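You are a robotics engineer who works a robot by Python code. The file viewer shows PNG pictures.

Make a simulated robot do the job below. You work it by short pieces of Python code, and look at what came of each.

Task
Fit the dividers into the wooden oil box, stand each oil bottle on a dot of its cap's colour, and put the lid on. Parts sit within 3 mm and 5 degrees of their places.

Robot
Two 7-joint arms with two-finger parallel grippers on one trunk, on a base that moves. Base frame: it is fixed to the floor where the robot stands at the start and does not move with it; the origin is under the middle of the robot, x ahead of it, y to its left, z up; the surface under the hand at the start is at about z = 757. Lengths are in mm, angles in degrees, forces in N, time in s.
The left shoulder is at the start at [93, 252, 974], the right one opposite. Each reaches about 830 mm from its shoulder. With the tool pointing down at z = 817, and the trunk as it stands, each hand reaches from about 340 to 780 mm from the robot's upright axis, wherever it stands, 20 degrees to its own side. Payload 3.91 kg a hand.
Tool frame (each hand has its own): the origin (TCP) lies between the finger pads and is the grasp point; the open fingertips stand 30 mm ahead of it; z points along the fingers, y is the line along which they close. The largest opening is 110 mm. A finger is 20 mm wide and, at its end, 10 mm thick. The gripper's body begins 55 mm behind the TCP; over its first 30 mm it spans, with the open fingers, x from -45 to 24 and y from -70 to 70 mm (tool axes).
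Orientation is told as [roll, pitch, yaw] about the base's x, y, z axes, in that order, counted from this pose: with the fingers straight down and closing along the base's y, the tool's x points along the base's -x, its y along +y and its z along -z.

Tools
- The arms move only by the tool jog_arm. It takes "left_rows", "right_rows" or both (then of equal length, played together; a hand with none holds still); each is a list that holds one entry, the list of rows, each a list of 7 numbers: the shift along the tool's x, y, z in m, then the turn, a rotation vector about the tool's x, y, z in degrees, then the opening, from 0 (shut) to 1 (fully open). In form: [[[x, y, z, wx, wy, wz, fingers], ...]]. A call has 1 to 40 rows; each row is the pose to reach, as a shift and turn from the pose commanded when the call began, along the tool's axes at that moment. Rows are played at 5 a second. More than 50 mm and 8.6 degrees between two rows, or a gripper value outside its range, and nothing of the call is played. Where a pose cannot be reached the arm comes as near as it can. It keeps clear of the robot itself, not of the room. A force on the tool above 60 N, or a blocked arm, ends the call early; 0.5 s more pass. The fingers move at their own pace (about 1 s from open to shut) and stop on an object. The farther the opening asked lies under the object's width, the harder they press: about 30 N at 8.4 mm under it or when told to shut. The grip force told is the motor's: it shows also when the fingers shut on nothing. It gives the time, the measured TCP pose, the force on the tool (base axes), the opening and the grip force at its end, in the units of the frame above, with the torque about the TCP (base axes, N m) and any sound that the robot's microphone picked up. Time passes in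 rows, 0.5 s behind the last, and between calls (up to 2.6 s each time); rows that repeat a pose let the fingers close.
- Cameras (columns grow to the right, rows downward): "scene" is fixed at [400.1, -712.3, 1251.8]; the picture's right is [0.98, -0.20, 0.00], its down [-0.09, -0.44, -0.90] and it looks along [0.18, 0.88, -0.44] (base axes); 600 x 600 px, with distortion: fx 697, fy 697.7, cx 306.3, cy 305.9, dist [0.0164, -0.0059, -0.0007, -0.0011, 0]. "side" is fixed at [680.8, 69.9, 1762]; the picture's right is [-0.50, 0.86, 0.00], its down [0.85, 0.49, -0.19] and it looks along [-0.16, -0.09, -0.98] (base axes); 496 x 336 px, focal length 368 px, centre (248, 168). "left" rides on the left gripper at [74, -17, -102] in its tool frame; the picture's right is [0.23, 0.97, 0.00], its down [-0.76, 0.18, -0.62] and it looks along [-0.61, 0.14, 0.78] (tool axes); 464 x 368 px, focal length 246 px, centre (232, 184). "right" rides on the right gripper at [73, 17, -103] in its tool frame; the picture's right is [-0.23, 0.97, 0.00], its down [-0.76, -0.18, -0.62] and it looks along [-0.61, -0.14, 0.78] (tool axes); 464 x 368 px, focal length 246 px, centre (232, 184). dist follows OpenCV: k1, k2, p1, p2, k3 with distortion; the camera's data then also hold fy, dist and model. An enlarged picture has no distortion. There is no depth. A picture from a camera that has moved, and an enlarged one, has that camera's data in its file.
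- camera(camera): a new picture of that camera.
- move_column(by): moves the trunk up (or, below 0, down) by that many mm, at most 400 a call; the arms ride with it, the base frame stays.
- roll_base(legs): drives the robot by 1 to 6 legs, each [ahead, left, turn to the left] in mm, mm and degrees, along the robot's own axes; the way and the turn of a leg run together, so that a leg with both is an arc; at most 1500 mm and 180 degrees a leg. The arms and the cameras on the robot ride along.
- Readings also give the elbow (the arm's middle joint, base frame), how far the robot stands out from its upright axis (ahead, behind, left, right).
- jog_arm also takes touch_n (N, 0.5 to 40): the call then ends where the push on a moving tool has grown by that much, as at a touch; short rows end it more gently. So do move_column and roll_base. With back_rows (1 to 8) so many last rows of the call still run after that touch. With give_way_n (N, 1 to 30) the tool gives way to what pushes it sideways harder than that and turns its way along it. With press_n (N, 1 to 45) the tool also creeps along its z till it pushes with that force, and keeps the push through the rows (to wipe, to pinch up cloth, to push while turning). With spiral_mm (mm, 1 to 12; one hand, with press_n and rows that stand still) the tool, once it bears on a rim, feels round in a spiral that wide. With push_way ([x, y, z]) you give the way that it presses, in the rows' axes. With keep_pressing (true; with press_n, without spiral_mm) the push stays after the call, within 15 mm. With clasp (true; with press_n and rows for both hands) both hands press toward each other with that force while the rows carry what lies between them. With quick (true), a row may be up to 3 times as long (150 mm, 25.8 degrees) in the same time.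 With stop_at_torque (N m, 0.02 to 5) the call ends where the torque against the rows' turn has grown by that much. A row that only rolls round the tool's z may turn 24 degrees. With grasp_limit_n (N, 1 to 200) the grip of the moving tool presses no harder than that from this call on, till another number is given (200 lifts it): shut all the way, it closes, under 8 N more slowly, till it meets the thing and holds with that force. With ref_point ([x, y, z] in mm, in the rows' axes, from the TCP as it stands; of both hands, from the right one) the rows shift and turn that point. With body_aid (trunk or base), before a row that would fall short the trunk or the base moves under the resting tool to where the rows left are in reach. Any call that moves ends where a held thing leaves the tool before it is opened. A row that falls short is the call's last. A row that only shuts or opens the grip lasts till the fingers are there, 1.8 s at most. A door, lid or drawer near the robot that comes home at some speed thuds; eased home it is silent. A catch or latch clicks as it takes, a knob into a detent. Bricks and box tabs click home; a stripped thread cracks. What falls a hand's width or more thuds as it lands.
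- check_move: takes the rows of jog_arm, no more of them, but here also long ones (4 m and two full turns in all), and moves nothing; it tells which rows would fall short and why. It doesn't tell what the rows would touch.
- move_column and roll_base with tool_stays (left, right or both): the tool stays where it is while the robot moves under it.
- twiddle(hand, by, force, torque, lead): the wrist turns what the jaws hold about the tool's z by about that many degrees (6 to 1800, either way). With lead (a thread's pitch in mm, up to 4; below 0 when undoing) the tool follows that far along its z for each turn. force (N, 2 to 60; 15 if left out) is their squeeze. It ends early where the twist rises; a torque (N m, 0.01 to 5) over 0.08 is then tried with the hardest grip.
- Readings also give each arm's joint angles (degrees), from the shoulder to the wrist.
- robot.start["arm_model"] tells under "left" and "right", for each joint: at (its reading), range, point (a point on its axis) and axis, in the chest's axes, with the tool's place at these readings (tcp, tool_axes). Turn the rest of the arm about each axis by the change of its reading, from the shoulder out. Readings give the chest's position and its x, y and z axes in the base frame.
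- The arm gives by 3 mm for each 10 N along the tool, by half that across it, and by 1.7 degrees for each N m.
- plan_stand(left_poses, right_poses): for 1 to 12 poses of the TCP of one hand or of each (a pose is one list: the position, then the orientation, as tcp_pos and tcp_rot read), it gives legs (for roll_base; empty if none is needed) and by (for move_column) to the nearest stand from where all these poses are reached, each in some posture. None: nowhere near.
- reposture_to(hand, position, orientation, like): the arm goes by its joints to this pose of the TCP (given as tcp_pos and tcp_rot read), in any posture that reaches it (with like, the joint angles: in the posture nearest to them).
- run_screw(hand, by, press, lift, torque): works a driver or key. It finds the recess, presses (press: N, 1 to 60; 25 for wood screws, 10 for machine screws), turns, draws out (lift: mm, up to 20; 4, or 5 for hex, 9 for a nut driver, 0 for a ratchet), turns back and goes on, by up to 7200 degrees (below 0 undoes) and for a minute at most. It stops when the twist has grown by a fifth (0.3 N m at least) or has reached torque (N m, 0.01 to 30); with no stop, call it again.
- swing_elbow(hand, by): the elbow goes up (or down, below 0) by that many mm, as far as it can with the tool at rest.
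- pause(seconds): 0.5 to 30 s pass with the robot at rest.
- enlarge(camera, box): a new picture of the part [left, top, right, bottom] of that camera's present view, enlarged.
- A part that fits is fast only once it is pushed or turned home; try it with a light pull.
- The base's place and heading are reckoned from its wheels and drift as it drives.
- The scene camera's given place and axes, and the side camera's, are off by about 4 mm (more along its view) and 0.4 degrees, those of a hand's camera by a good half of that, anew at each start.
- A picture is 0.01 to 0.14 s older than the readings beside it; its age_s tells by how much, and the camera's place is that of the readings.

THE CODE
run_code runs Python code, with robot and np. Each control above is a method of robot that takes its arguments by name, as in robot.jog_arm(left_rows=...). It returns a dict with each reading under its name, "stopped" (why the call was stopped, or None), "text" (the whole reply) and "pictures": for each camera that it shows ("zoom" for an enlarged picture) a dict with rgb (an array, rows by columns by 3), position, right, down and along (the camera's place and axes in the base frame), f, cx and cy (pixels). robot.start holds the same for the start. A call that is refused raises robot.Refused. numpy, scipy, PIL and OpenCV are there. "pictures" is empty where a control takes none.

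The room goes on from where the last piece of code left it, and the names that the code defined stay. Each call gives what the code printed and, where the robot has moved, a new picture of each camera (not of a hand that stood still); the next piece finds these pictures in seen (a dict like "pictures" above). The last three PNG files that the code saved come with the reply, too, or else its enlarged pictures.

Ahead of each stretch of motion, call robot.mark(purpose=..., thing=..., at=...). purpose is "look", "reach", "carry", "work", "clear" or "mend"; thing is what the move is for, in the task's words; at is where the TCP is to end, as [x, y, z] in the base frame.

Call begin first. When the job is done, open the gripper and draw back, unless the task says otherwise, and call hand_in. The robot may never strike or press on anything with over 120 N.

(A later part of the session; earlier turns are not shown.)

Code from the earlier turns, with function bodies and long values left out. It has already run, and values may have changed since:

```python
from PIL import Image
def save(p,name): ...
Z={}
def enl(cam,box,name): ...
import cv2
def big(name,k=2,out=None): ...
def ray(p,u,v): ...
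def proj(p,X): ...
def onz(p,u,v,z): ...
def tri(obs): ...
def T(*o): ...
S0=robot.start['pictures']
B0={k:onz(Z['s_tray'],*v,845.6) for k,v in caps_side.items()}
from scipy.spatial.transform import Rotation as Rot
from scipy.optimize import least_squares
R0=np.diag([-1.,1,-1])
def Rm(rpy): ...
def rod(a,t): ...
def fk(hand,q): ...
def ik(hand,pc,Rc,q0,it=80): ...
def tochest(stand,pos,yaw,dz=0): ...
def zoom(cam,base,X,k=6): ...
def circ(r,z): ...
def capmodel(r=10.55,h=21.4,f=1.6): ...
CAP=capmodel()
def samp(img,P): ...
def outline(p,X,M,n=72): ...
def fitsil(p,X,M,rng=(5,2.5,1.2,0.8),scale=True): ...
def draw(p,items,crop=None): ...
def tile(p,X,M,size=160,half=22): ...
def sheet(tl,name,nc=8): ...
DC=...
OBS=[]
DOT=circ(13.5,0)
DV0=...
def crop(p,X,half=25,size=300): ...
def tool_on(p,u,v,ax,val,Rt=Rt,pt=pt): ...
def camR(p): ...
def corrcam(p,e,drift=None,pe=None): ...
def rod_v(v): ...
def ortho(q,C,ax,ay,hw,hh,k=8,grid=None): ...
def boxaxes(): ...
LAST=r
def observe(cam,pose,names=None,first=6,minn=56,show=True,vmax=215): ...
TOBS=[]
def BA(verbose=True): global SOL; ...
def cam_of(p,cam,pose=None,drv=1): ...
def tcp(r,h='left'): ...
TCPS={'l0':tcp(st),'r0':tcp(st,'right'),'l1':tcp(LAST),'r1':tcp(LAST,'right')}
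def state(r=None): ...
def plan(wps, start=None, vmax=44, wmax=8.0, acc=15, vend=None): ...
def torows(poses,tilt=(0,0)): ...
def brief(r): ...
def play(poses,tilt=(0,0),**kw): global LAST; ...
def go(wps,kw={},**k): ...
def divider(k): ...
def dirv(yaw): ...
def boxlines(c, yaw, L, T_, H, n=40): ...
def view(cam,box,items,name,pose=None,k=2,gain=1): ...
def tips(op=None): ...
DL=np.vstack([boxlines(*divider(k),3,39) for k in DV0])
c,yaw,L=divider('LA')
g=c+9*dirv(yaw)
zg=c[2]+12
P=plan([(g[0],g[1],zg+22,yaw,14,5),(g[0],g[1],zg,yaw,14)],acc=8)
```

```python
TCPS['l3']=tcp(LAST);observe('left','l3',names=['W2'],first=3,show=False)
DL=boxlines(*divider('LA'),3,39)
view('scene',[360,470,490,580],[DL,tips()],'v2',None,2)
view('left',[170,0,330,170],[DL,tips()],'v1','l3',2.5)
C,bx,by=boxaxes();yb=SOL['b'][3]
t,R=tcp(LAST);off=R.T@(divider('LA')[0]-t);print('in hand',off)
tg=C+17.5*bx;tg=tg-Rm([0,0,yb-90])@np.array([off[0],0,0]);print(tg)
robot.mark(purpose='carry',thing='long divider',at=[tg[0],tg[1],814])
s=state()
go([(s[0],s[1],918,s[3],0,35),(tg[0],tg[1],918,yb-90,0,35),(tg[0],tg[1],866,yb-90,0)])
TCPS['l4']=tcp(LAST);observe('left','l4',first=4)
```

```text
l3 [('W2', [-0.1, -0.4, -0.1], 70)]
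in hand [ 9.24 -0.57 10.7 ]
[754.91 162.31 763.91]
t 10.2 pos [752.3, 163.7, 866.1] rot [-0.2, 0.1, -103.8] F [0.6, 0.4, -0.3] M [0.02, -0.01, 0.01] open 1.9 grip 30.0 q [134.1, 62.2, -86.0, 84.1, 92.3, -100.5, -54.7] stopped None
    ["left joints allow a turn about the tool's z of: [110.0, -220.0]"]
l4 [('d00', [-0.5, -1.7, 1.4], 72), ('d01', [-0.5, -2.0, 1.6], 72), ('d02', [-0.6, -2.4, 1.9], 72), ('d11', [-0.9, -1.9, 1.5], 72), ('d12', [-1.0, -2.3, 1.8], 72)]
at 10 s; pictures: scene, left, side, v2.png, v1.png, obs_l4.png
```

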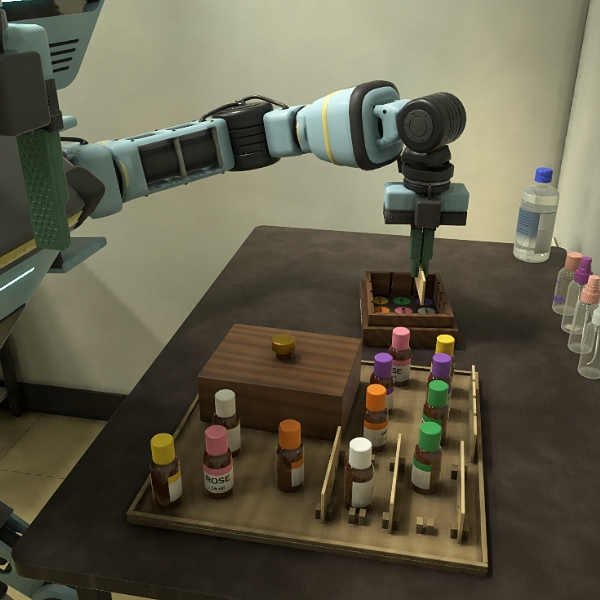

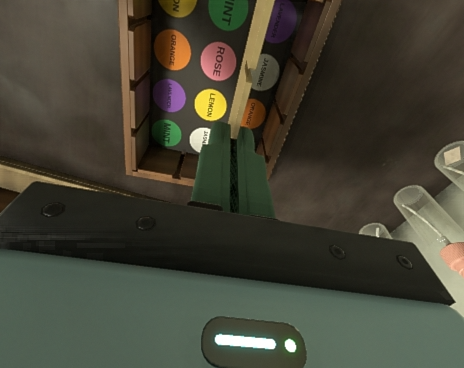

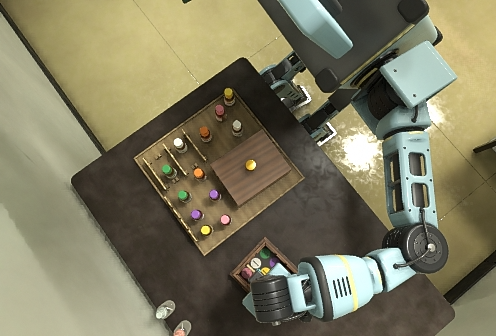

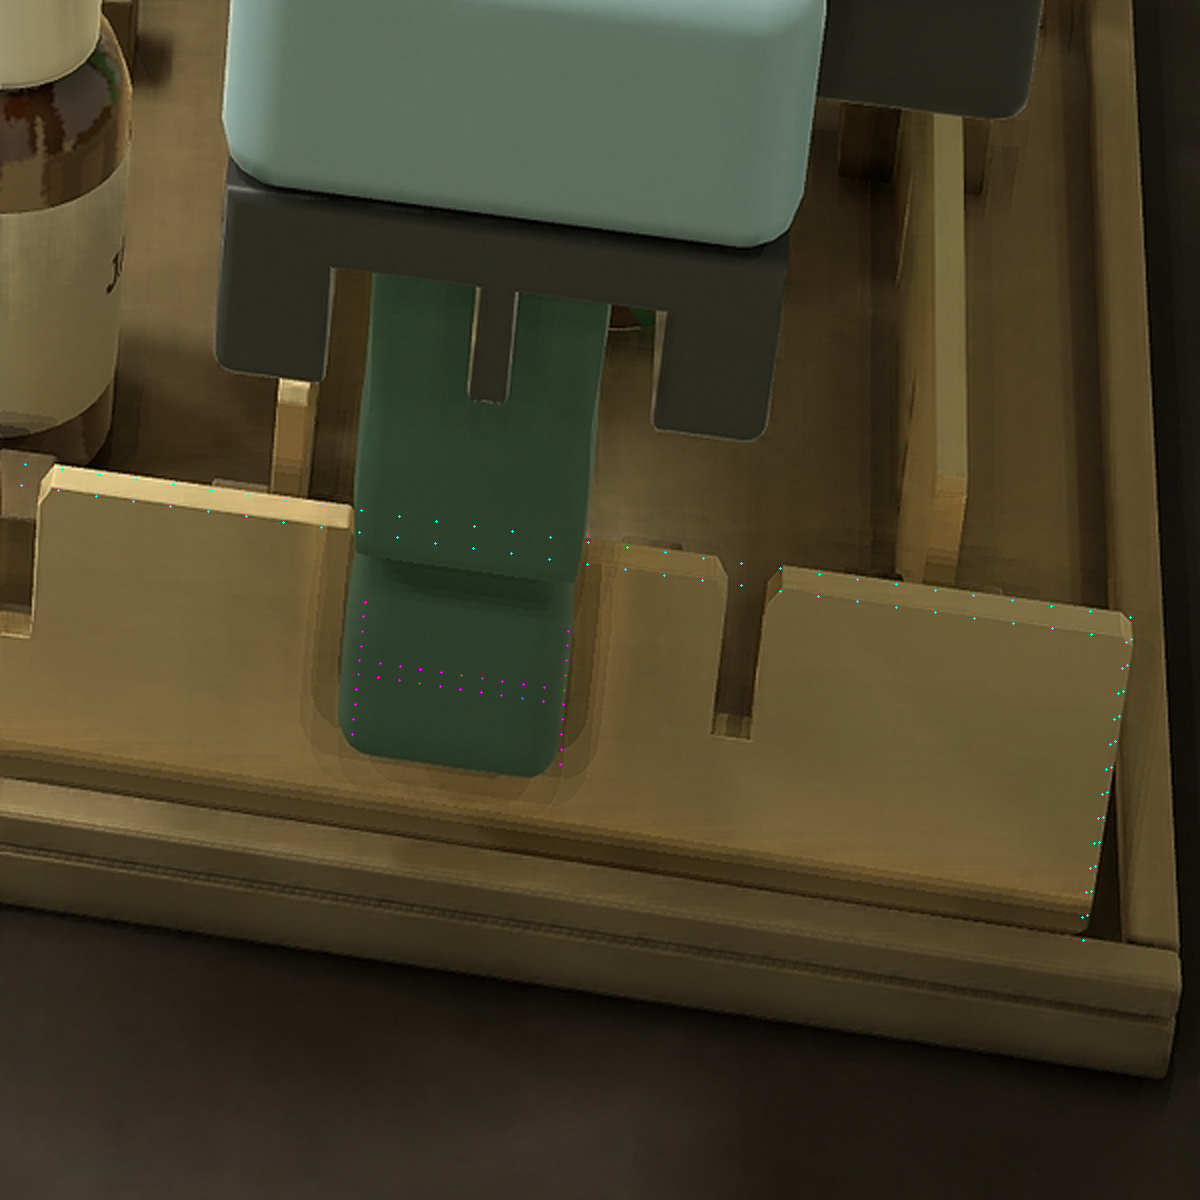

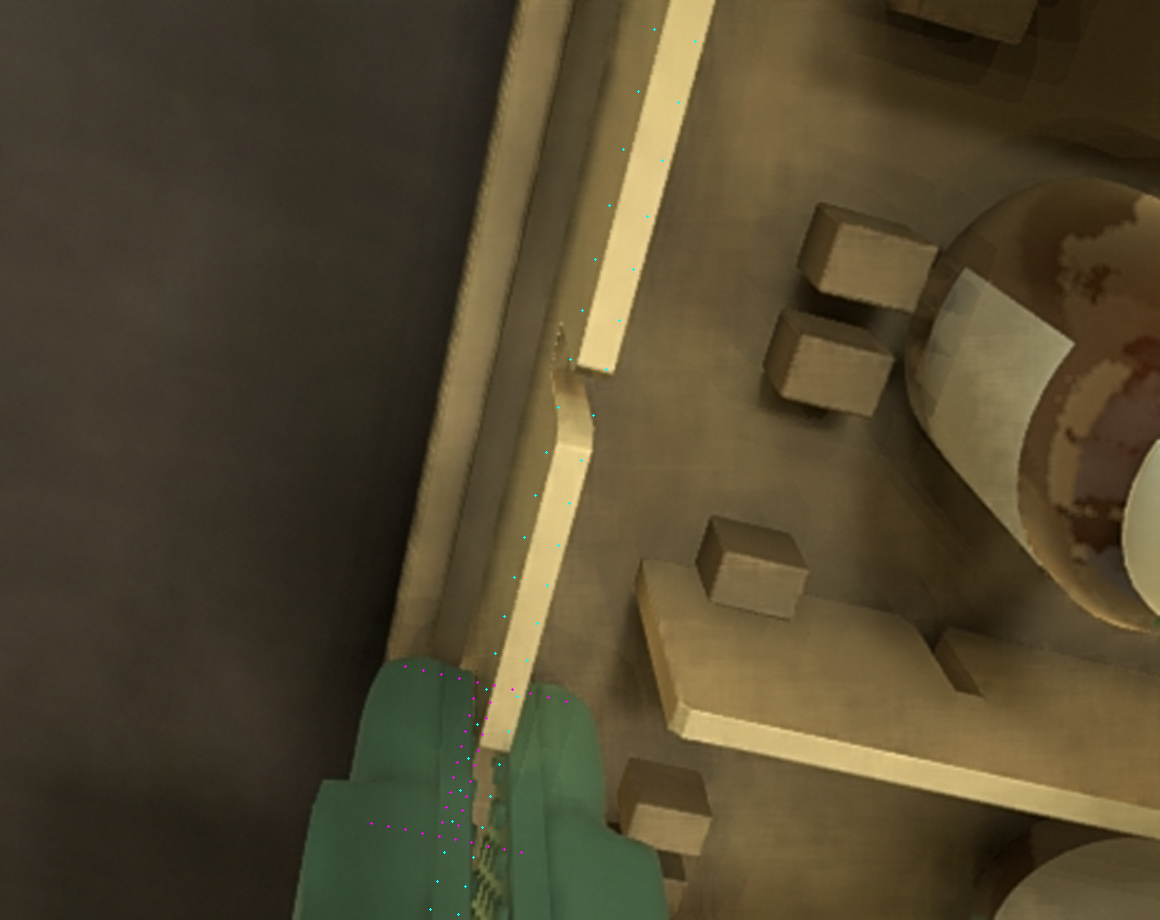

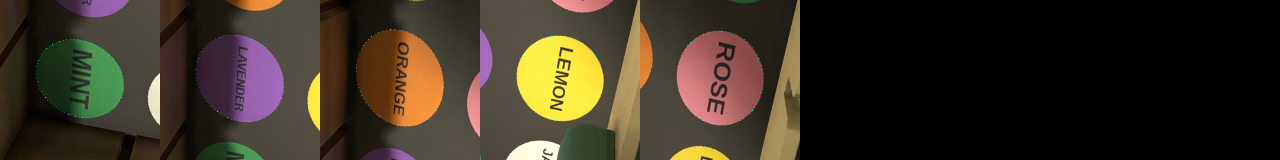

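```python
BA()
def rim(zl=None):
    C,bx,by=boxaxes();zl=zl or np.mean([SOL['W'][k][2] for k in('lip00','lip03','lip20','lip23')]);P=[];s=SOL['b'][4]/35
    f=lambda x,y,z:np.r_[(C+bx*x*s+by*y*s)[:2],z]
    for e in(-1,1):
        P+=[f(e*54,y,zl) for y in np.linspace(-71.5,71.5,50)]+[f(x,e*71.5,zl) for x in np.linspace(-54,54,40)]
        for x in(-17.5,17.5):
            for d in(-1,1): P+=[f(x+d*3.6,e*y,zl) for y in(68.5,69.5,70.5)]+[f(x+d*2,e*68.5,z) for z in np.linspace(C[2],zl-3,10)]
        for y in(-35,0,35):
            for d in(-1,1): P+=[f(e*x,y+d*3.6,zl) for x in(51,52,53)]+[f(e*51,y+d*2,z) for z in np.linspace(C[2],zl-3,10)]
    return np.array(P)
def tcpc(pose):
    t,R=TCPS[pose];pe=SOL['PE'].get(pose,np.zeros(6));return t+pe[:3],rod_v(pe[3:])@R
def held(off,L,pose,notches=(-35,0,35),up=True):
    t,R=tcpc(pose);P=[]
    for s in(-1.5,1.5):
        P+=[[x,s,z] for x in np.linspace(-L/2,L/2,48) for z in(0,39)]+[[e*L/2,s,z] for e in(-1,1) for z in np.linspace(0,39,14)]
        for n in notches: P+=[[n+e*2,s,z if up else 39-z] for e in(-1,1) for z in np.linspace(2,19.5,7)]
    return t+(np.array(P)+off)@R.T
t,R=tcpc('l3');off=R.T@(divider('LA')[0]-t);print(off,divider('LA'));off[1]=0
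view('left',[110,0,350,190],[rim(),held(off,141.4,'l4')],'v1','l4',3,1.4)
view('scene',[360,235,460,335],[rim(),held(off,141.4,'l4'),tips()],'v2',None,2,1.3)
```

```text
scene [ 3.39  3.1  -2.22 -0.17  0.17 -0.26]
side [ 0.4   1.35  2.3  -0.1   0.01  0.1 ]
left [ 1.33  3.68 -0.19 -0.18 -0.02  0.04]
right [ 1.06 -0.55 -0.32 -0.06 -0.02  0.1 ]
drift [ 0.08 -0.45  0.17] box [739.14 173.54 764.87 -13.75  35.05  35.03] +- [0.38 0.39 0.78 0.08 0.06 0.05] tip -0.01884120037115292
l0 [ 0.01  0.01  0.01  0.01 -0.01  0.01]
l1 [-0.12 -0.36 -0.37 -0.07 -0.   -0.01]
l2 [-0.07 -0.1   0.21  0.04 -0.02 -0.04]
l3 [-0.02  0.16  0.1   0.    0.   -0.01]
l4 [ 0.15  0.27  0.07  0.04 -0.02  0.  ]
r0 [-0.05  0.   -0.   -0.   -0.   -0.02]
r1 [ 0.05  0.   -0.   -0.   -0.02 -0.01]
rms 0.21431985352851837
  out left l0 [9.6, np.float64(55.6), 29.6] [-0.07 -0.24]
  out left l0 [-9.6, np.float64(55.6), 29.6] [ 0.06 -0.15]
  out left l0 [9.6, np.float64(-55.6), 29.6] [ 0.27 -0.2 ]
  out left l0 [-9.6, np.float64(-55.6), 29.6] [ 0.17 -0.16]
  out scene l1 [0, 55, 30] [0.   0.04]
  out scene l1 [-10, -55, 29.6] [ 0.85 -0.65]
Traceback (most recent call last):
  File "code22", line 1, in <module>
    BA()
    ~~^^
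  File "code16", line 53, in BA
    if np.abs(e).max()>2.5*o.get('sig',0.2) or 'loc' in o: print('  out',o['cam'],o.get('pose'),o.get('name',o.get('loc')),e)
       ^^^^^^^^^^^^^^^^^^^^^^^^^^^^^^^^^^^^
ValueError: The truth value of an array with more than one element is ambiguous. Use a.any() or a.all()
at 10 s; pictures: none, as the robot has not moved
```

```python
def rim(zl=None):
    C,bx,by=boxaxes();zl=zl or np.mean([SOL['W'][k][2] for k in('lip00','lip03','lip20','lip23')]);P=[];s=SOL['b'][4]/35
    f=lambda x,y,z:np.r_[(C+bx*x*s+by*y*s)[:2],z]
    for e in(-1,1):
        P+=[f(e*54,y,zl) for y in np.linspace(-71.5,71.5,50)]+[f(x,e*71.5,zl) for x in np.linspace(-54,54,40)]
        for x in(-17.5,17.5):
            for d in(-1,1): P+=[f(x+d*3.6,e*y,zl) for y in(68.5,69.5,70.5)]+[f(x+d*2,e*68.5,z) for z in np.linspace(C[2],zl-3,10)]
        for y in(-35,0,35):
            for d in(-1,1): P+=[f(e*x,y+d*3.6,zl) for x in(51,52,53)]+[f(e*51,y+d*2,z) for z in np.linspace(C[2],zl-3,10)]
    return np.array(P)
def tcpc(pose):
    t,R=TCPS[pose];pe=SOL['PE'].get(pose,np.zeros(6));return t+pe[:3],rod_v(pe[3:])@R
def held(off,L,pose,notches=(-35,0,35),up=True):
    t,R=tcpc(pose);P=[]
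    for s in(-1.5,1.5):
        P+=[[x,s,z] for x in np.linspace(-L/2,L/2,48) for z in(0,39)]+[[e*L/2,s,z] for e in(-1,1) for z in np.linspace(0,39,14)]
        for n in notches: P+=[[n+e*2,s,z if up else 39-z] for e in(-1,1) for z in np.linspace(2,19.5,7)]
    return t+(np.array(P)+off)@R.T
t,R=tcpc('l3');off=R.T@(divider('LA')[0]-t);print(off,divider('LA'));off[1]=0
view('left',[110,0,350,190],[rim(),held(off,141.4,'l4')],'v1','l4',3,1.4)
view('scene',[360,235,460,335],[rim(),held(off,141.4,'l4'),tips()],'v2',None,2,1.3)
```

```text
[ 9.5  -1.31 10.  ] (array([ 583.8 , -269.71,  804.09]), np.float64(-22.27489853582944), np.float64(141.77042962755627))
at 10 s; pictures: v1.png, v2.png
```

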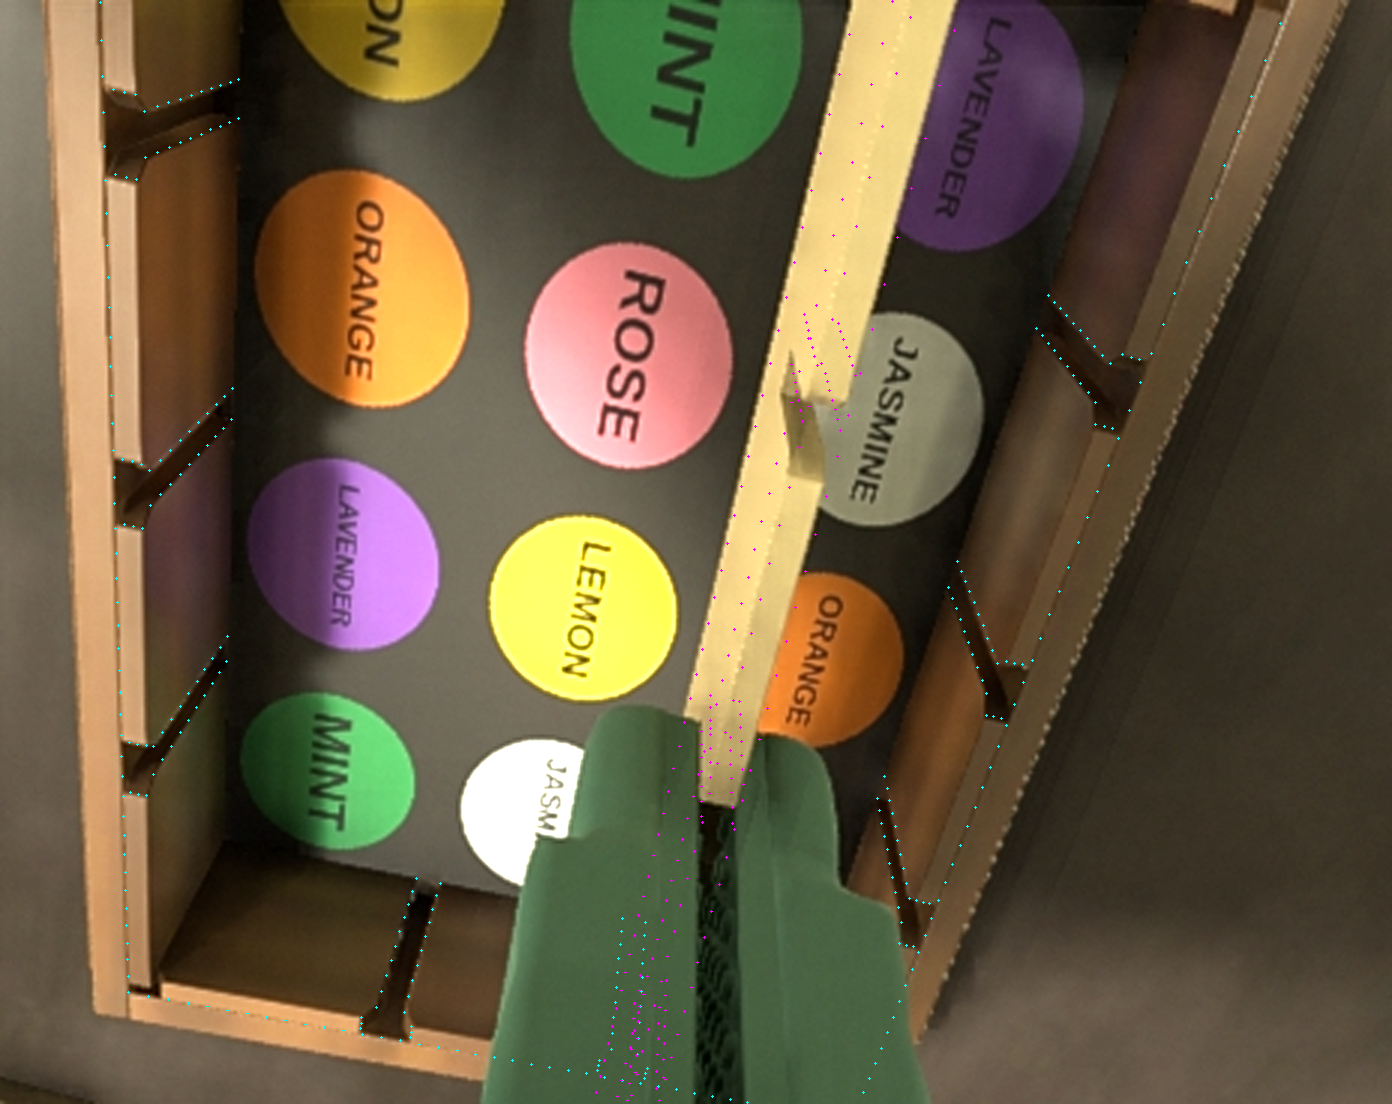

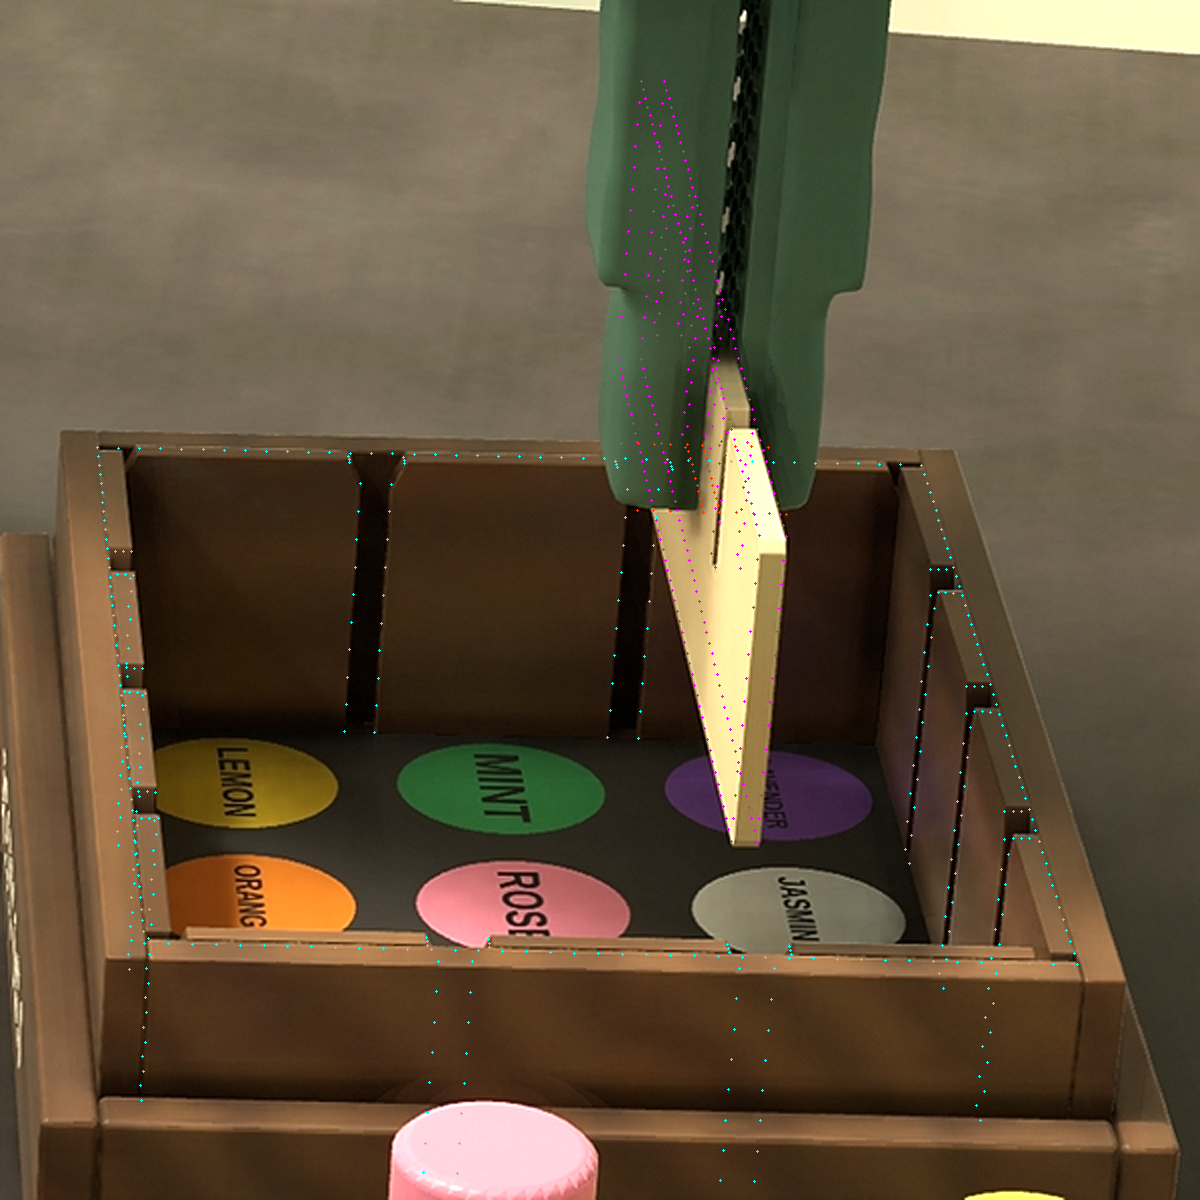

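```python
def intool(name,cam,pose,U,V,k,ax,val):
    t,R=tcpc(pose);return tool_on(cam_of(Z[name],cam,pose),U/k,V/k,ax,val,R,t)
for U,V in [(827,401),(804,477),(717,804),(932,2)]: print(intool('v1','left','l4',U,V,3,2,10.),intool('v1','left','l4',U,V,3,1,0))
for U,V in [(773,553),(747,847),(743,430),(738,408)]: print(intool('v2','scene','l4',U,V,2,0,-61.2),intool('v2','scene','l4',U,V,2,2,10))
C,bx,by=boxaxes();t,R=tcpc('l4');print('tcp in box',(t-C)@bx,(t-C)@by,t[2]-C[2],SOL['b'])
```

```text
[44.75 -0.36 10.  ] [44.16  0.   12.65]
[39.09 -0.57 10.  ] [37.92  0.   14.3 ]
[10.14 -0.63 10.  ] [ 7.64  0.   14.74]
[69.27 -0.41 10.  ] [69.24  0.   13.06]
[-61.2    0.18  12.09] [-65.81  -0.5   10.  ]
[-61.2    0.34  49.66] [-140.92  -11.43   10.  ]
[-61.2   -4.49  -3.11] [-31.21  -0.23  10.  ]
[-61.2   -5.28  -5.81] [-24.78  -0.13  10.  ]
tcp in box 15.200997266603252 -6.13047408736142 101.29654099034815 [739.14 173.54 764.87 -13.75  35.05  35.03]
at 10 s; pictures: none, as the robot has not moved
```

```python
def inbox(x,y,off,yaw,pose=None):
    C,bx,by=boxaxes();X=C+bx*x+by*y-Rm([0,0,yaw])@np.array([off[0],off[1],0])
    if pose: X=X-SOL['PE'][pose][:3]
    return X
yb=SOL['b'][3];tg=inbox(17.5,0,[7.1,-0.35],yb-90,'l4');zb=tg[2]+49.3;print(tg,zb)
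s=state()
P=[[tg[0],tg[1],z,yb-90,0] for z in [s[2]-4,s[2]-8]+list(np.linspace(s[2]-13,zb-0.7,9))]
play(P,touch_n=5)
```

```text
[754.64 162.13 764.8 ] 814.1034590096518
t 13.2 pos [755.8, 161.7, 814.1] rot [-0.2, 0.1, -103.7] F [-0.2, 0.6, 0.8] M [0.0, 0.04, 0.02] open 1.9 grip 30.0 q [128.1, 62.5, -86.5, 84.8, 90.1, -94.5, -54.7] stopped stopped in row 11 (left hand): the force on the tool changed by as much as was asked; the commanded pose now lies on the row's line, as far along as the tool got
    ["left joints allow a turn about the tool's z of: [110.0, -220.0]", "stopped in row 11 (left hand): the force on the tool changed by as much as was asked; the commanded pose now lies on the row's line, as far along as the tool got"]
at 13 s; pictures: scene, left, side
```

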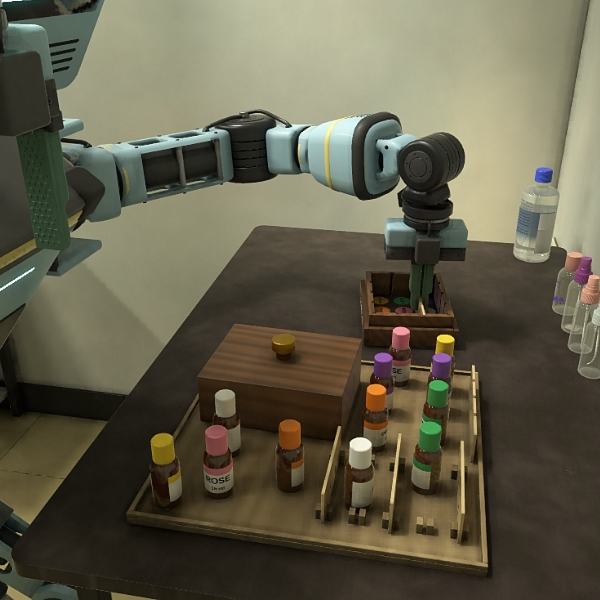

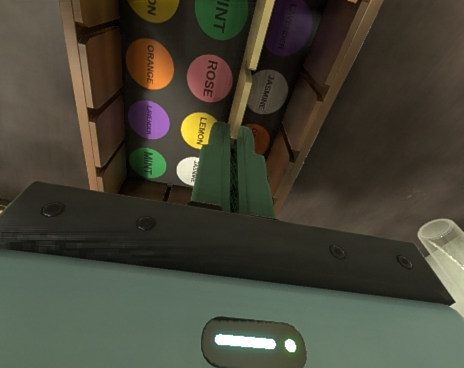

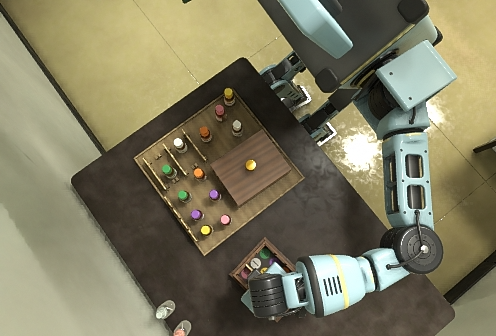

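```python
def boxcheck(names=('d03','d13','d23')):
    base=robot.camera(camera='scene')['pictures']['scene'];q=cam_of(base,'scene')
    for k in names:
        X=SOL['W'][k];p=zoom('scene',q,X);r=fitsil(cam_of(p,'scene'),X,DOT,rng=(2.5,1.2,.8))
        if r: print(k,r[0]-X,r[3])
boxcheck()
view('scene',[360,255,460,355],[rim()],'v2',None,2,1.3)
TCPS['l5']=tcp(LAST);n0=len(OBS);observe('left','l5',first=3,show=False)
```

```text
d03 [ 0.68 -0.22 -0.15] 62
d13 [ 0.45 -0.13 -0.07] 65
d23 [ 0.68 -0.19 -0.1 ] 27
l5 [('d00', [1.2, 0.4, -0.4], 72), ('d01', [1.1, 0.4, -0.3], 72), ('d02', [1.0, 0.2, -0.2], 72), ('d12', [0.8, 0.3, -0.2], 72), ('d22', [0.8, 0.4, -0.3], 56)]
at 13 s; pictures: v2.png
```

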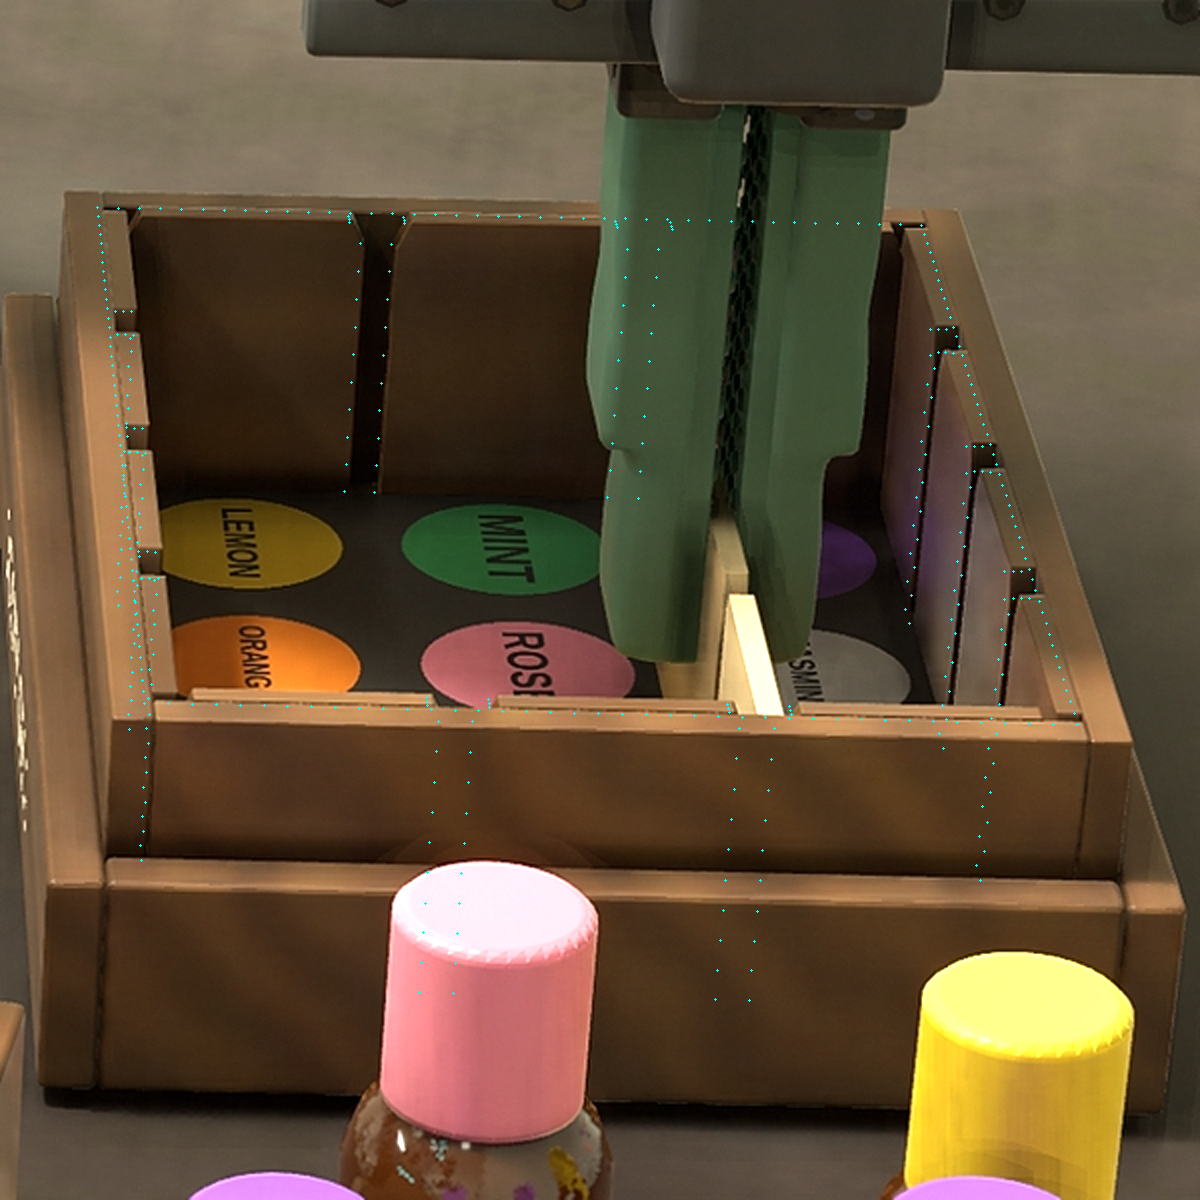

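```python
del OBS[n0:]
SOLb0=SOL['b'].copy()
def setbox(b):
    SOL['b']=np.array(b,float);Rb=rod_v([0,0,b[3]])
    for i in range(3):
        for j in range(4): SOL['W']['d%d%d'%(i,j)]=SOL['b'][:3]+Rb@[(i-1)*b[4],(j-1.5)*b[5],0]
b=SOL['b'].copy();b[:2]+=[0.65,-0.15];setbox(b)
YOFF=0.3;MLOG=[]
def torows(poses,tilt=(0,0)):
    p,R=tcp(LAST);rows=[];Rc=rod_v([0,0,YOFF])@R
    for w in poses:
        rows.append(list(Rc.T@(np.array(w[:3])-p)/1000)+list(np.degrees(Rot.from_matrix(R.T@Rm([tilt[0],tilt[1],w[3]])).as_rotvec()))+[float(np.clip(w[4]/110,0,1))])
    return [[float(x) for x in r] for r in rows]
def play(poses,tilt=(0,0),**kw):
    global LAST
    s=state();r0=LAST['left_tcp_rot']
    LAST=robot.jog_arm(left_rows=[torows(poses,tilt)],**kw);brief(LAST);print('    miss',state()[:4]-np.array(poses[-1][:4]))
    MLOG.append((s,r0,np.array(poses[-1]),state(),YOFF,LAST['stopped']));return LAST
c,yaw,L=divider('LB');print(c,yaw,L);s=state()
robot.mark(purpose='clear',thing='long divider',at=[s[0],s[1],885])
play([[s[0],s[1],s[2],s[3],14]]+[[s[0],s[1],s[2]+dz,s[3],14] for dz in(6,20,40)])
robot.mark(purpose='reach',thing='second long divider',at=[c[0],c[1],814])
s=state()
go([(s[0],s[1],892,s[3],14,35),(c[0],c[1],892,yaw,14,30),(c[0],c[1],846,yaw,14)])
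TCPS['l6']=tcp(LAST);n0=len(OBS);observe('left','l6',names=list(B0),first=3,show=False);del OBS[n0:]
view('left',[140,0,360,190],[boxlines(*divider('LB'),3,39),tips()],'v1',None,2.5,1.2)
```

```text
[ 726.28 -103.25  803.92] -112.70079472309644 142.0081336626811
t 14.5 pos [754.8, 162.5, 853.5] rot [0.4, -0.5, -103.6] F [-0.7, 0.3, -0.3] M [-0.02, 0.02, -0.04] open 14.0 grip 0.1 q [131.2, 62.3, -83.9, 84.2, 91.1, -99.2, -54.8] stopped None
    ["left joints allow a turn about the tool's z of: [110.0, -220.0]"]
    miss [-1.   0.8 -0.6  0.1]
t 17.0 pos [726.2, -105.5, 846.5] rot [-0.1, 0.1, -112.7] F [0.2, 0.2, 0.0] M [0.0, 0.02, -0.01] open 14.0 grip 0.0 q [130.5, 24.9, -84.8, 64.3, 89.9, -97.4, -46.4] stopped None
    ["left joints allow a turn about the tool's z of: [120.0, -210.0]"]
    miss [-0.08 -2.25  0.5   0.  ]
l6 [('V2', [0.9, -0.7, 0.5], 68)]
at 17 s; pictures: scene, left, side, v1.png
```

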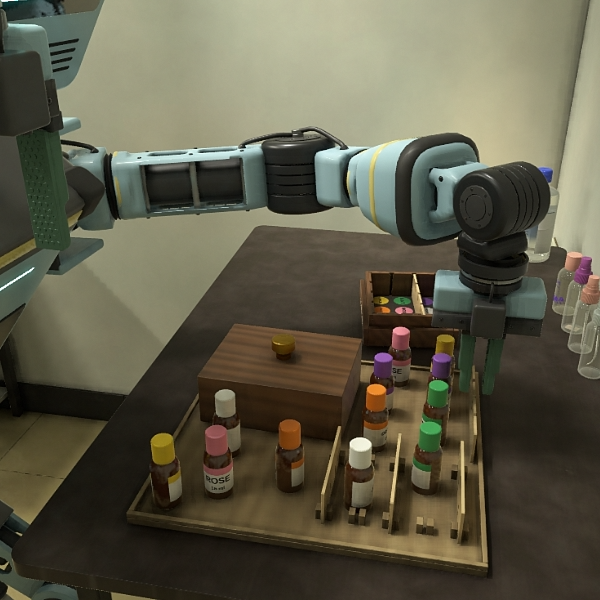

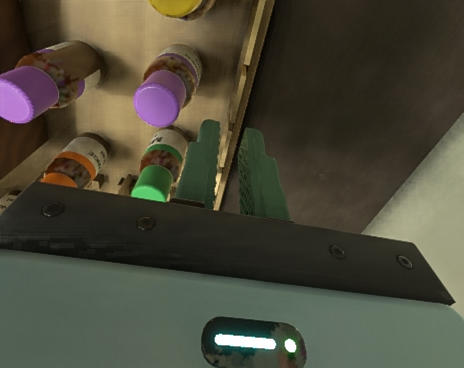

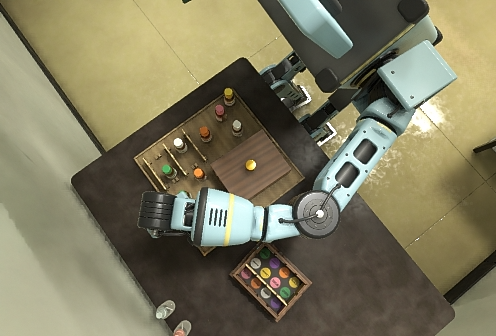

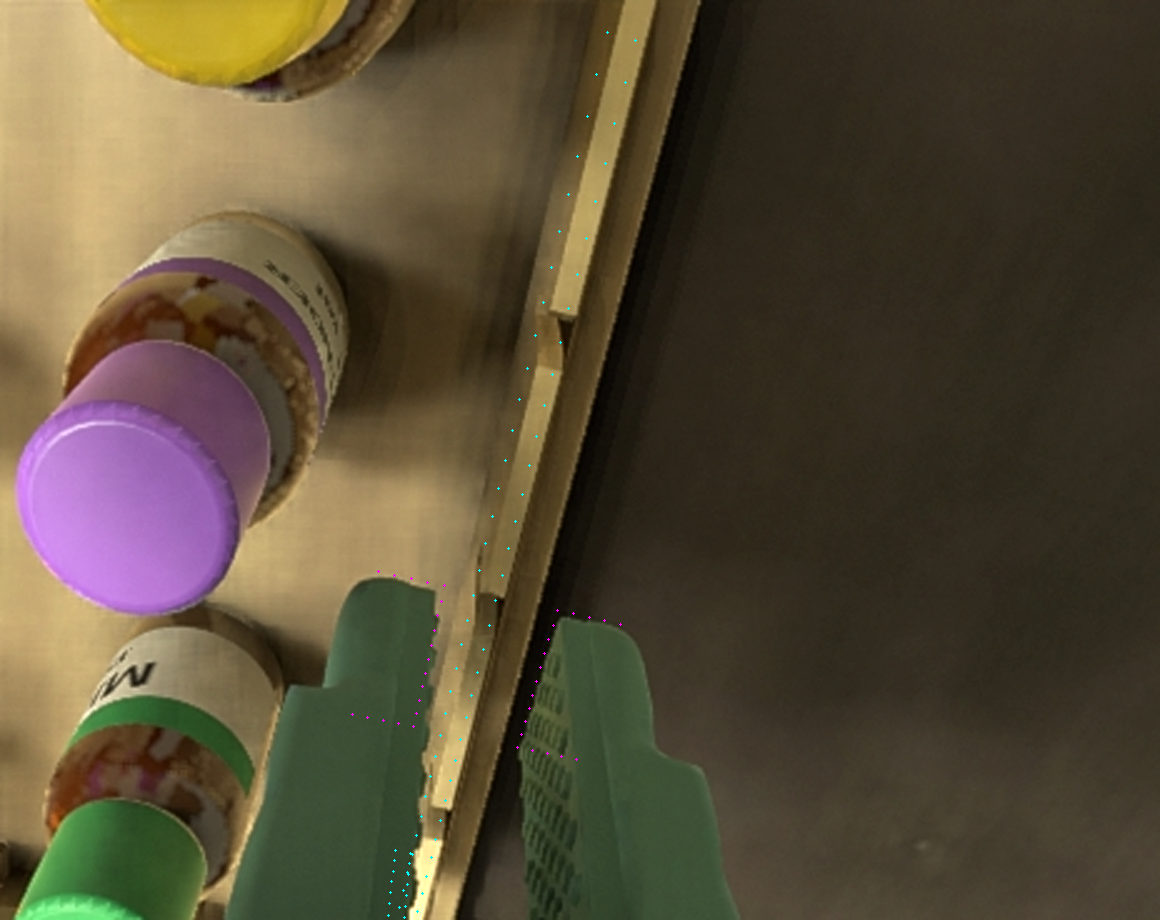

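```python
g=c+[1.0,-0.6,0];zg=814
P=plan([(g[0],g[1],zg+22,yaw,14,5),(g[0],g[1],zg,yaw,14)],acc=8)
play(np.vstack([P,[[g[0],g[1],zg,yaw,0]]*2]))
yb=SOL['b'][3];tg=inbox(-17.5,0,[0,-0.35],yb-90)
if 1<LAST['left_opening']<4:
    robot.mark(purpose='carry',thing='second long divider',at=[tg[0],tg[1],814])
    s=state()
    go([(s[0],s[1],916,s[3],0,30),(tg[0],tg[1],916,yb-90,0,35),(tg[0],tg[1],862,yb-90,0)],vend=9)
```

```text
t 18.8 pos [727.8, -102.5, 813.5] rot [-0.1, 0.0, -112.7] F [-0.3, -1.0, 0.9] M [0.01, 0.04, -0.01] open 2.8 grip 29.6 q [127.3, 25.7, -85.1, 65.4, 88.1, -94.7, -46.2] stopped None
    ['left_mean force: [0.33, -0.42, 0.18]', "left joints allow a turn about the tool's z of: [120.0, -210.0]"]
    miss [ 0.52  1.35 -0.5   0.  ]
t 21.8 pos [724.8, 177.9, 861.9] rot [0.3, 0.4, -103.9] F [1.2, 0.4, -0.6] M [-0.01, -0.02, -0.03] open 2.2 grip 29.8 q [133.0, 67.7, -84.0, 93.2, 92.4, -101.2, -51.4] stopped None
    ["left joints allow a turn about the tool's z of: [120.0, -220.0]"]
    miss [ 1.66  0.43 -0.1  -0.15]
at 22 s; pictures: scene, left, side
```

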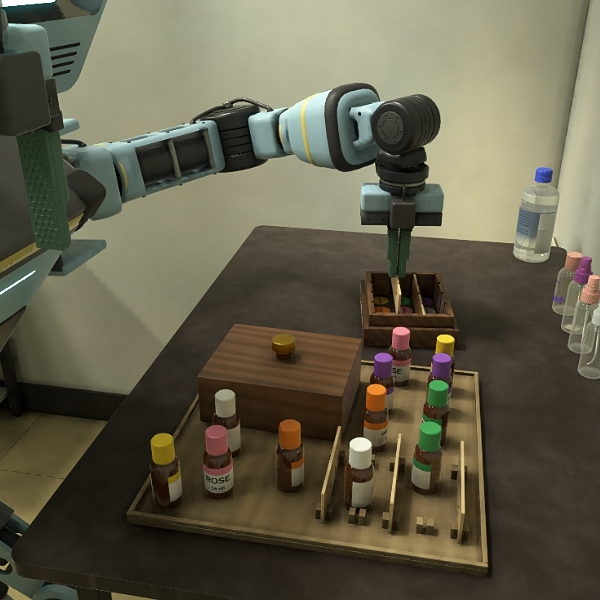

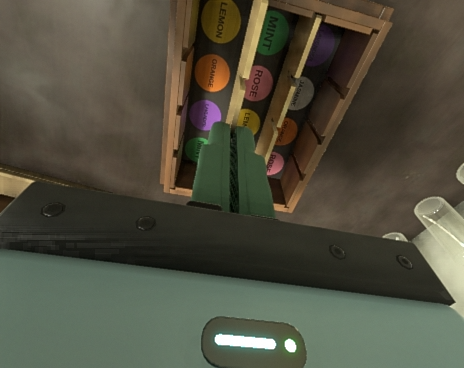

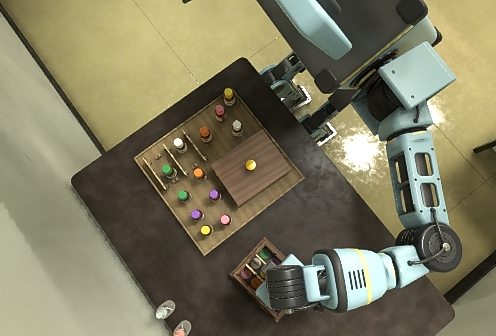

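```python
r=robot.camera(camera='left');print(r['text']);print(r.keys())
def tcp_from_cam(p):
    Rc=camR(p);R=Rc@MOUNT[1].T;return np.array(p['position'])-R@MOUNT[0],R
t,R=TCPS['l0'];MOUNT=(R.T@(S0['left']['position']-t),R.T@camR(S0['left']))
for p in (LAST['pictures']['left'],seen['left'],r['pictures']['left']):
    t,R=tcp_from_cam(p);print(t,Rot.from_matrix(R@R0).as_euler('xyz',degrees=True))
for o in OBS:
    if o['cam']=='left' and o['name'] in('W2','d12'):
        t,R=tcp_from_cam(o['p']);print(o['pose'],t-TCPS[o['pose']][0],np.degrees(Rot.from_matrix(R@TCPS[o['pose']][1].T).as_rotvec()))
```

```text
taken
dict_keys(['stopped', 'text', 'taken', 'pictures'])
Traceback (most recent call last):
  File "code29", line 5, in <module>
    for p in (LAST['pictures']['left'],seen['left'],r['pictures']['left']):
              ~~~~~~~~~~~~~~~~^^^^^^^^
KeyError: 'left'
at 22 s; pictures: none, as the robot has not moved
```

```python
print(state(),LAST['left_tcp_rot'])
for p in (seen['left'],r['pictures']['left']):
    t,R=tcp_from_cam(p);print(t,Rot.from_matrix(R@R0).as_euler('xyz',degrees=True))
for o in OBS:
    if o['cam']=='left' and o['name'] in('W2','d12'):
        t,R=tcp_from_cam(o['p']);print(o['pose'],t-TCPS[o['pose']][0],np.degrees(Rot.from_matrix(R@TCPS[o['pose']][1].T).as_rotvec()))
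print(MOUNT)
```

```text
[ 724.8  177.9  861.9 -103.9    2.2] [0.3, 0.4, -103.9]
[723.35 179.11 861.92] [   0.12    0.47 -103.89]
[723.35 179.11 861.92] [   0.12    0.47 -103.89]
l1 [-0.86  1.83  0.13] [-0.07 -0.06  0.03]
l2 [-1.56  0.67 -0.61] [-0.04  0.15  0.01]
l3 [-1.35  0.82 -0.69] [0.   0.18 0.09]
l4 [-0.36 -0.54  0.09] [-0.14 -0.09  0.02]
(array([  73.06,  -17.18, -101.82]), array([[ 0.23, -0.76, -0.61],
       [ 0.97,  0.18,  0.14],
       [-0.  , -0.62,  0.78]]))
at 22 s; pictures: none, as the robot has not moved
```

```python
pp={'l0':S0['left']}
for o in OBS:
    if o['cam']=='left': pp[o['pose']]=o['p']
ms=[(TCPS[k][1].T@(p['position']-TCPS[k][0]),TCPS[k][1].T@camR(p)) for k,p in pp.items()]
print([m[0] for m in ms],np.mean([m[0] for m in ms],0))
MOUNT=(np.array([74.,-17,-102]),Rot.from_matrix([m[1] for m in ms]).mean().as_matrix())
TCPS_read=dict(TCPS)
for k,p in pp.items(): TCPS[k]=tcp_from_cam(p)
setbox(SOLb0);BA(False);print(SOL['E'],SOL['b'],SOL['dr'],SOL['PE'],SOL['tip'])
SOLb0=SOL['b'].copy();b=SOL['b'].copy();b[:2]+=[0.65,-0.15];setbox(b)
def here(pose):
    base=robot.camera(camera='left')['pictures']['left'];TCPS[pose]=tcp_from_cam(base);SOL['PE'][pose]=np.zeros(6);return base
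def local(pose,names=None,minn=34,first=3.5,show=True):
    # where the hand truly stands against the box (or caps), from this picture
    base=here(pose);q=cam_of(base,'left');ob=[];tl=[]
    for k in names or DC:
        X=SOL['W'][k];u,v=proj(q,X);dist=(X-q['position'])@q['along']
        if dist<30 or not(4<u<460 and 0<v<200): continue
        M=DOT if k[0]=='d' else CAP
        p=zoom('left',q,X+M.mean(0),k=min(6,dist/45));pq=cam_of(p,'left');r=fitsil(pq,X,M,rng=(first,first/2,1.0,0.7))
        if r is None or r[3]<minn or abs(r[2])>0.3: continue
        ob.append((k,p,r[1],r[3]));tl.append(tile(pq,r[0],M,half=20))
    def res(x):
        SOL['PE'][pose]=x;r=[x[:3]/[1.5,1.5,0.7],x[3:]/[.12,.12,.25]]
        for k,p,uv,n in ob:
            q=cam_of(p,'left',pose);X=SOL['W'][k];r.append((proj(q,X)-uv)*((X-q['position'])@q['along'])/q['f']/(0.12 if n>60 else 0.3))
        return np.concatenate(r)
    s=least_squares(res,np.zeros(6),loss='soft_l1');rr=res(s.x)
    print(pose,'PE',s.x,[(o[0],int(o[3]),np.round(e,1).tolist()) for o,e in zip(ob,rr[6:].reshape(-1,2))])
    if show and tl: sheet(tl,'loc')
    C,bx,by=boxaxes();t,R=tcpc(pose);print('tcp in box',np.array([(t-C)@bx,(t-C)@by,t[2]-C[2]]),'rpy',Rot.from_matrix(R@R0).as_euler('xyz',degrees=True),'box yaw',SOL['b'][3].round(2))
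local('l7',show=False)
off=np.array([0,0,10.])
view('left',[150,0,390,190],[rim(),held(off,141.4,'l7')],'v1','l7',3,1.2)
view('scene',[360,235,460,335],[rim(),held(off,141.4,'l7')],'v2',None,2,1.3)
```

```text
[array([  73.06,  -17.18, -101.82]), array([  74.8 ,  -15.91, -101.84]), array([  74.53,  -16.98, -101.4 ]), array([  74.3 ,  -16.93, -101.36]), array([  72.65,  -17.64, -101.71])] [  73.87  -16.93 -101.63]
{'scene': array([ 3.3 ,  2.73, -2.18, -0.17,  0.18, -0.27]), 'side': array([ 0.18,  1.08,  2.06, -0.1 ,  0.02,  0.09]), 'left': array([ 1.12,  4.12, -0.46, -0.17, -0.02,  0.  ]), 'right': array([ 0.96, -0.26, -0.58, -0.07, -0.02,  0.09])} [738.93 173.26 765.37 -13.75  35.04  35.03] [-0.09 -0.53  0.17] {'l0': array([-0.  ,  0.01, -0.  ,  0.  ,  0.  ,  0.  ]), 'l1': array([-0.14, -0.4 , -0.32, -0.03,  0.02, -0.05]), 'l2': array([ 0.02, -0.02,  0.17,  0.02, -0.04,  0.02]), 'l3': array([-0.11,  0.22,  0.08, -0.  , -0.  ,  0.  ]), 'l4': array([ 0.19,  0.16,  0.08,  0.02, -0.02, -0.  ]), 'r0': array([-0.04,  0.01,  0.  , -0.  , -0.  , -0.02]), 'r1': array([ 0.04, -0.  , -0.  , -0.  , -0.02, -0.01])} 0.07655506861119699
l7 PE [-0.06 -0.89  0.71 -0.03 -0.01 -0.14] [('d00', 43, [0.1, -0.1]), ('d01', 63, [-0.1, 0.2]), ('d02', 72, [0.1, -0.6]), ('d03', 59, [-0.0, 0.1]), ('d11', 35, [-0.4, 0.5]), ('d12', 49, [0.1, -0.2]), ('d13', 45, [-0.1, 0.1]), ('d20', 38, [0.1, 0.3]), ('d21', 43, [0.2, 0.4]), ('d22', 44, [0.2, -0.0]), ('d23', 40, [-0.2, 0.1])]
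tcp in box [-17.23   0.11  97.1 ] rpy [   0.16    0.42 -104.05] box yaw -13.75
at 22 s; pictures: v1.png, v2.png
```

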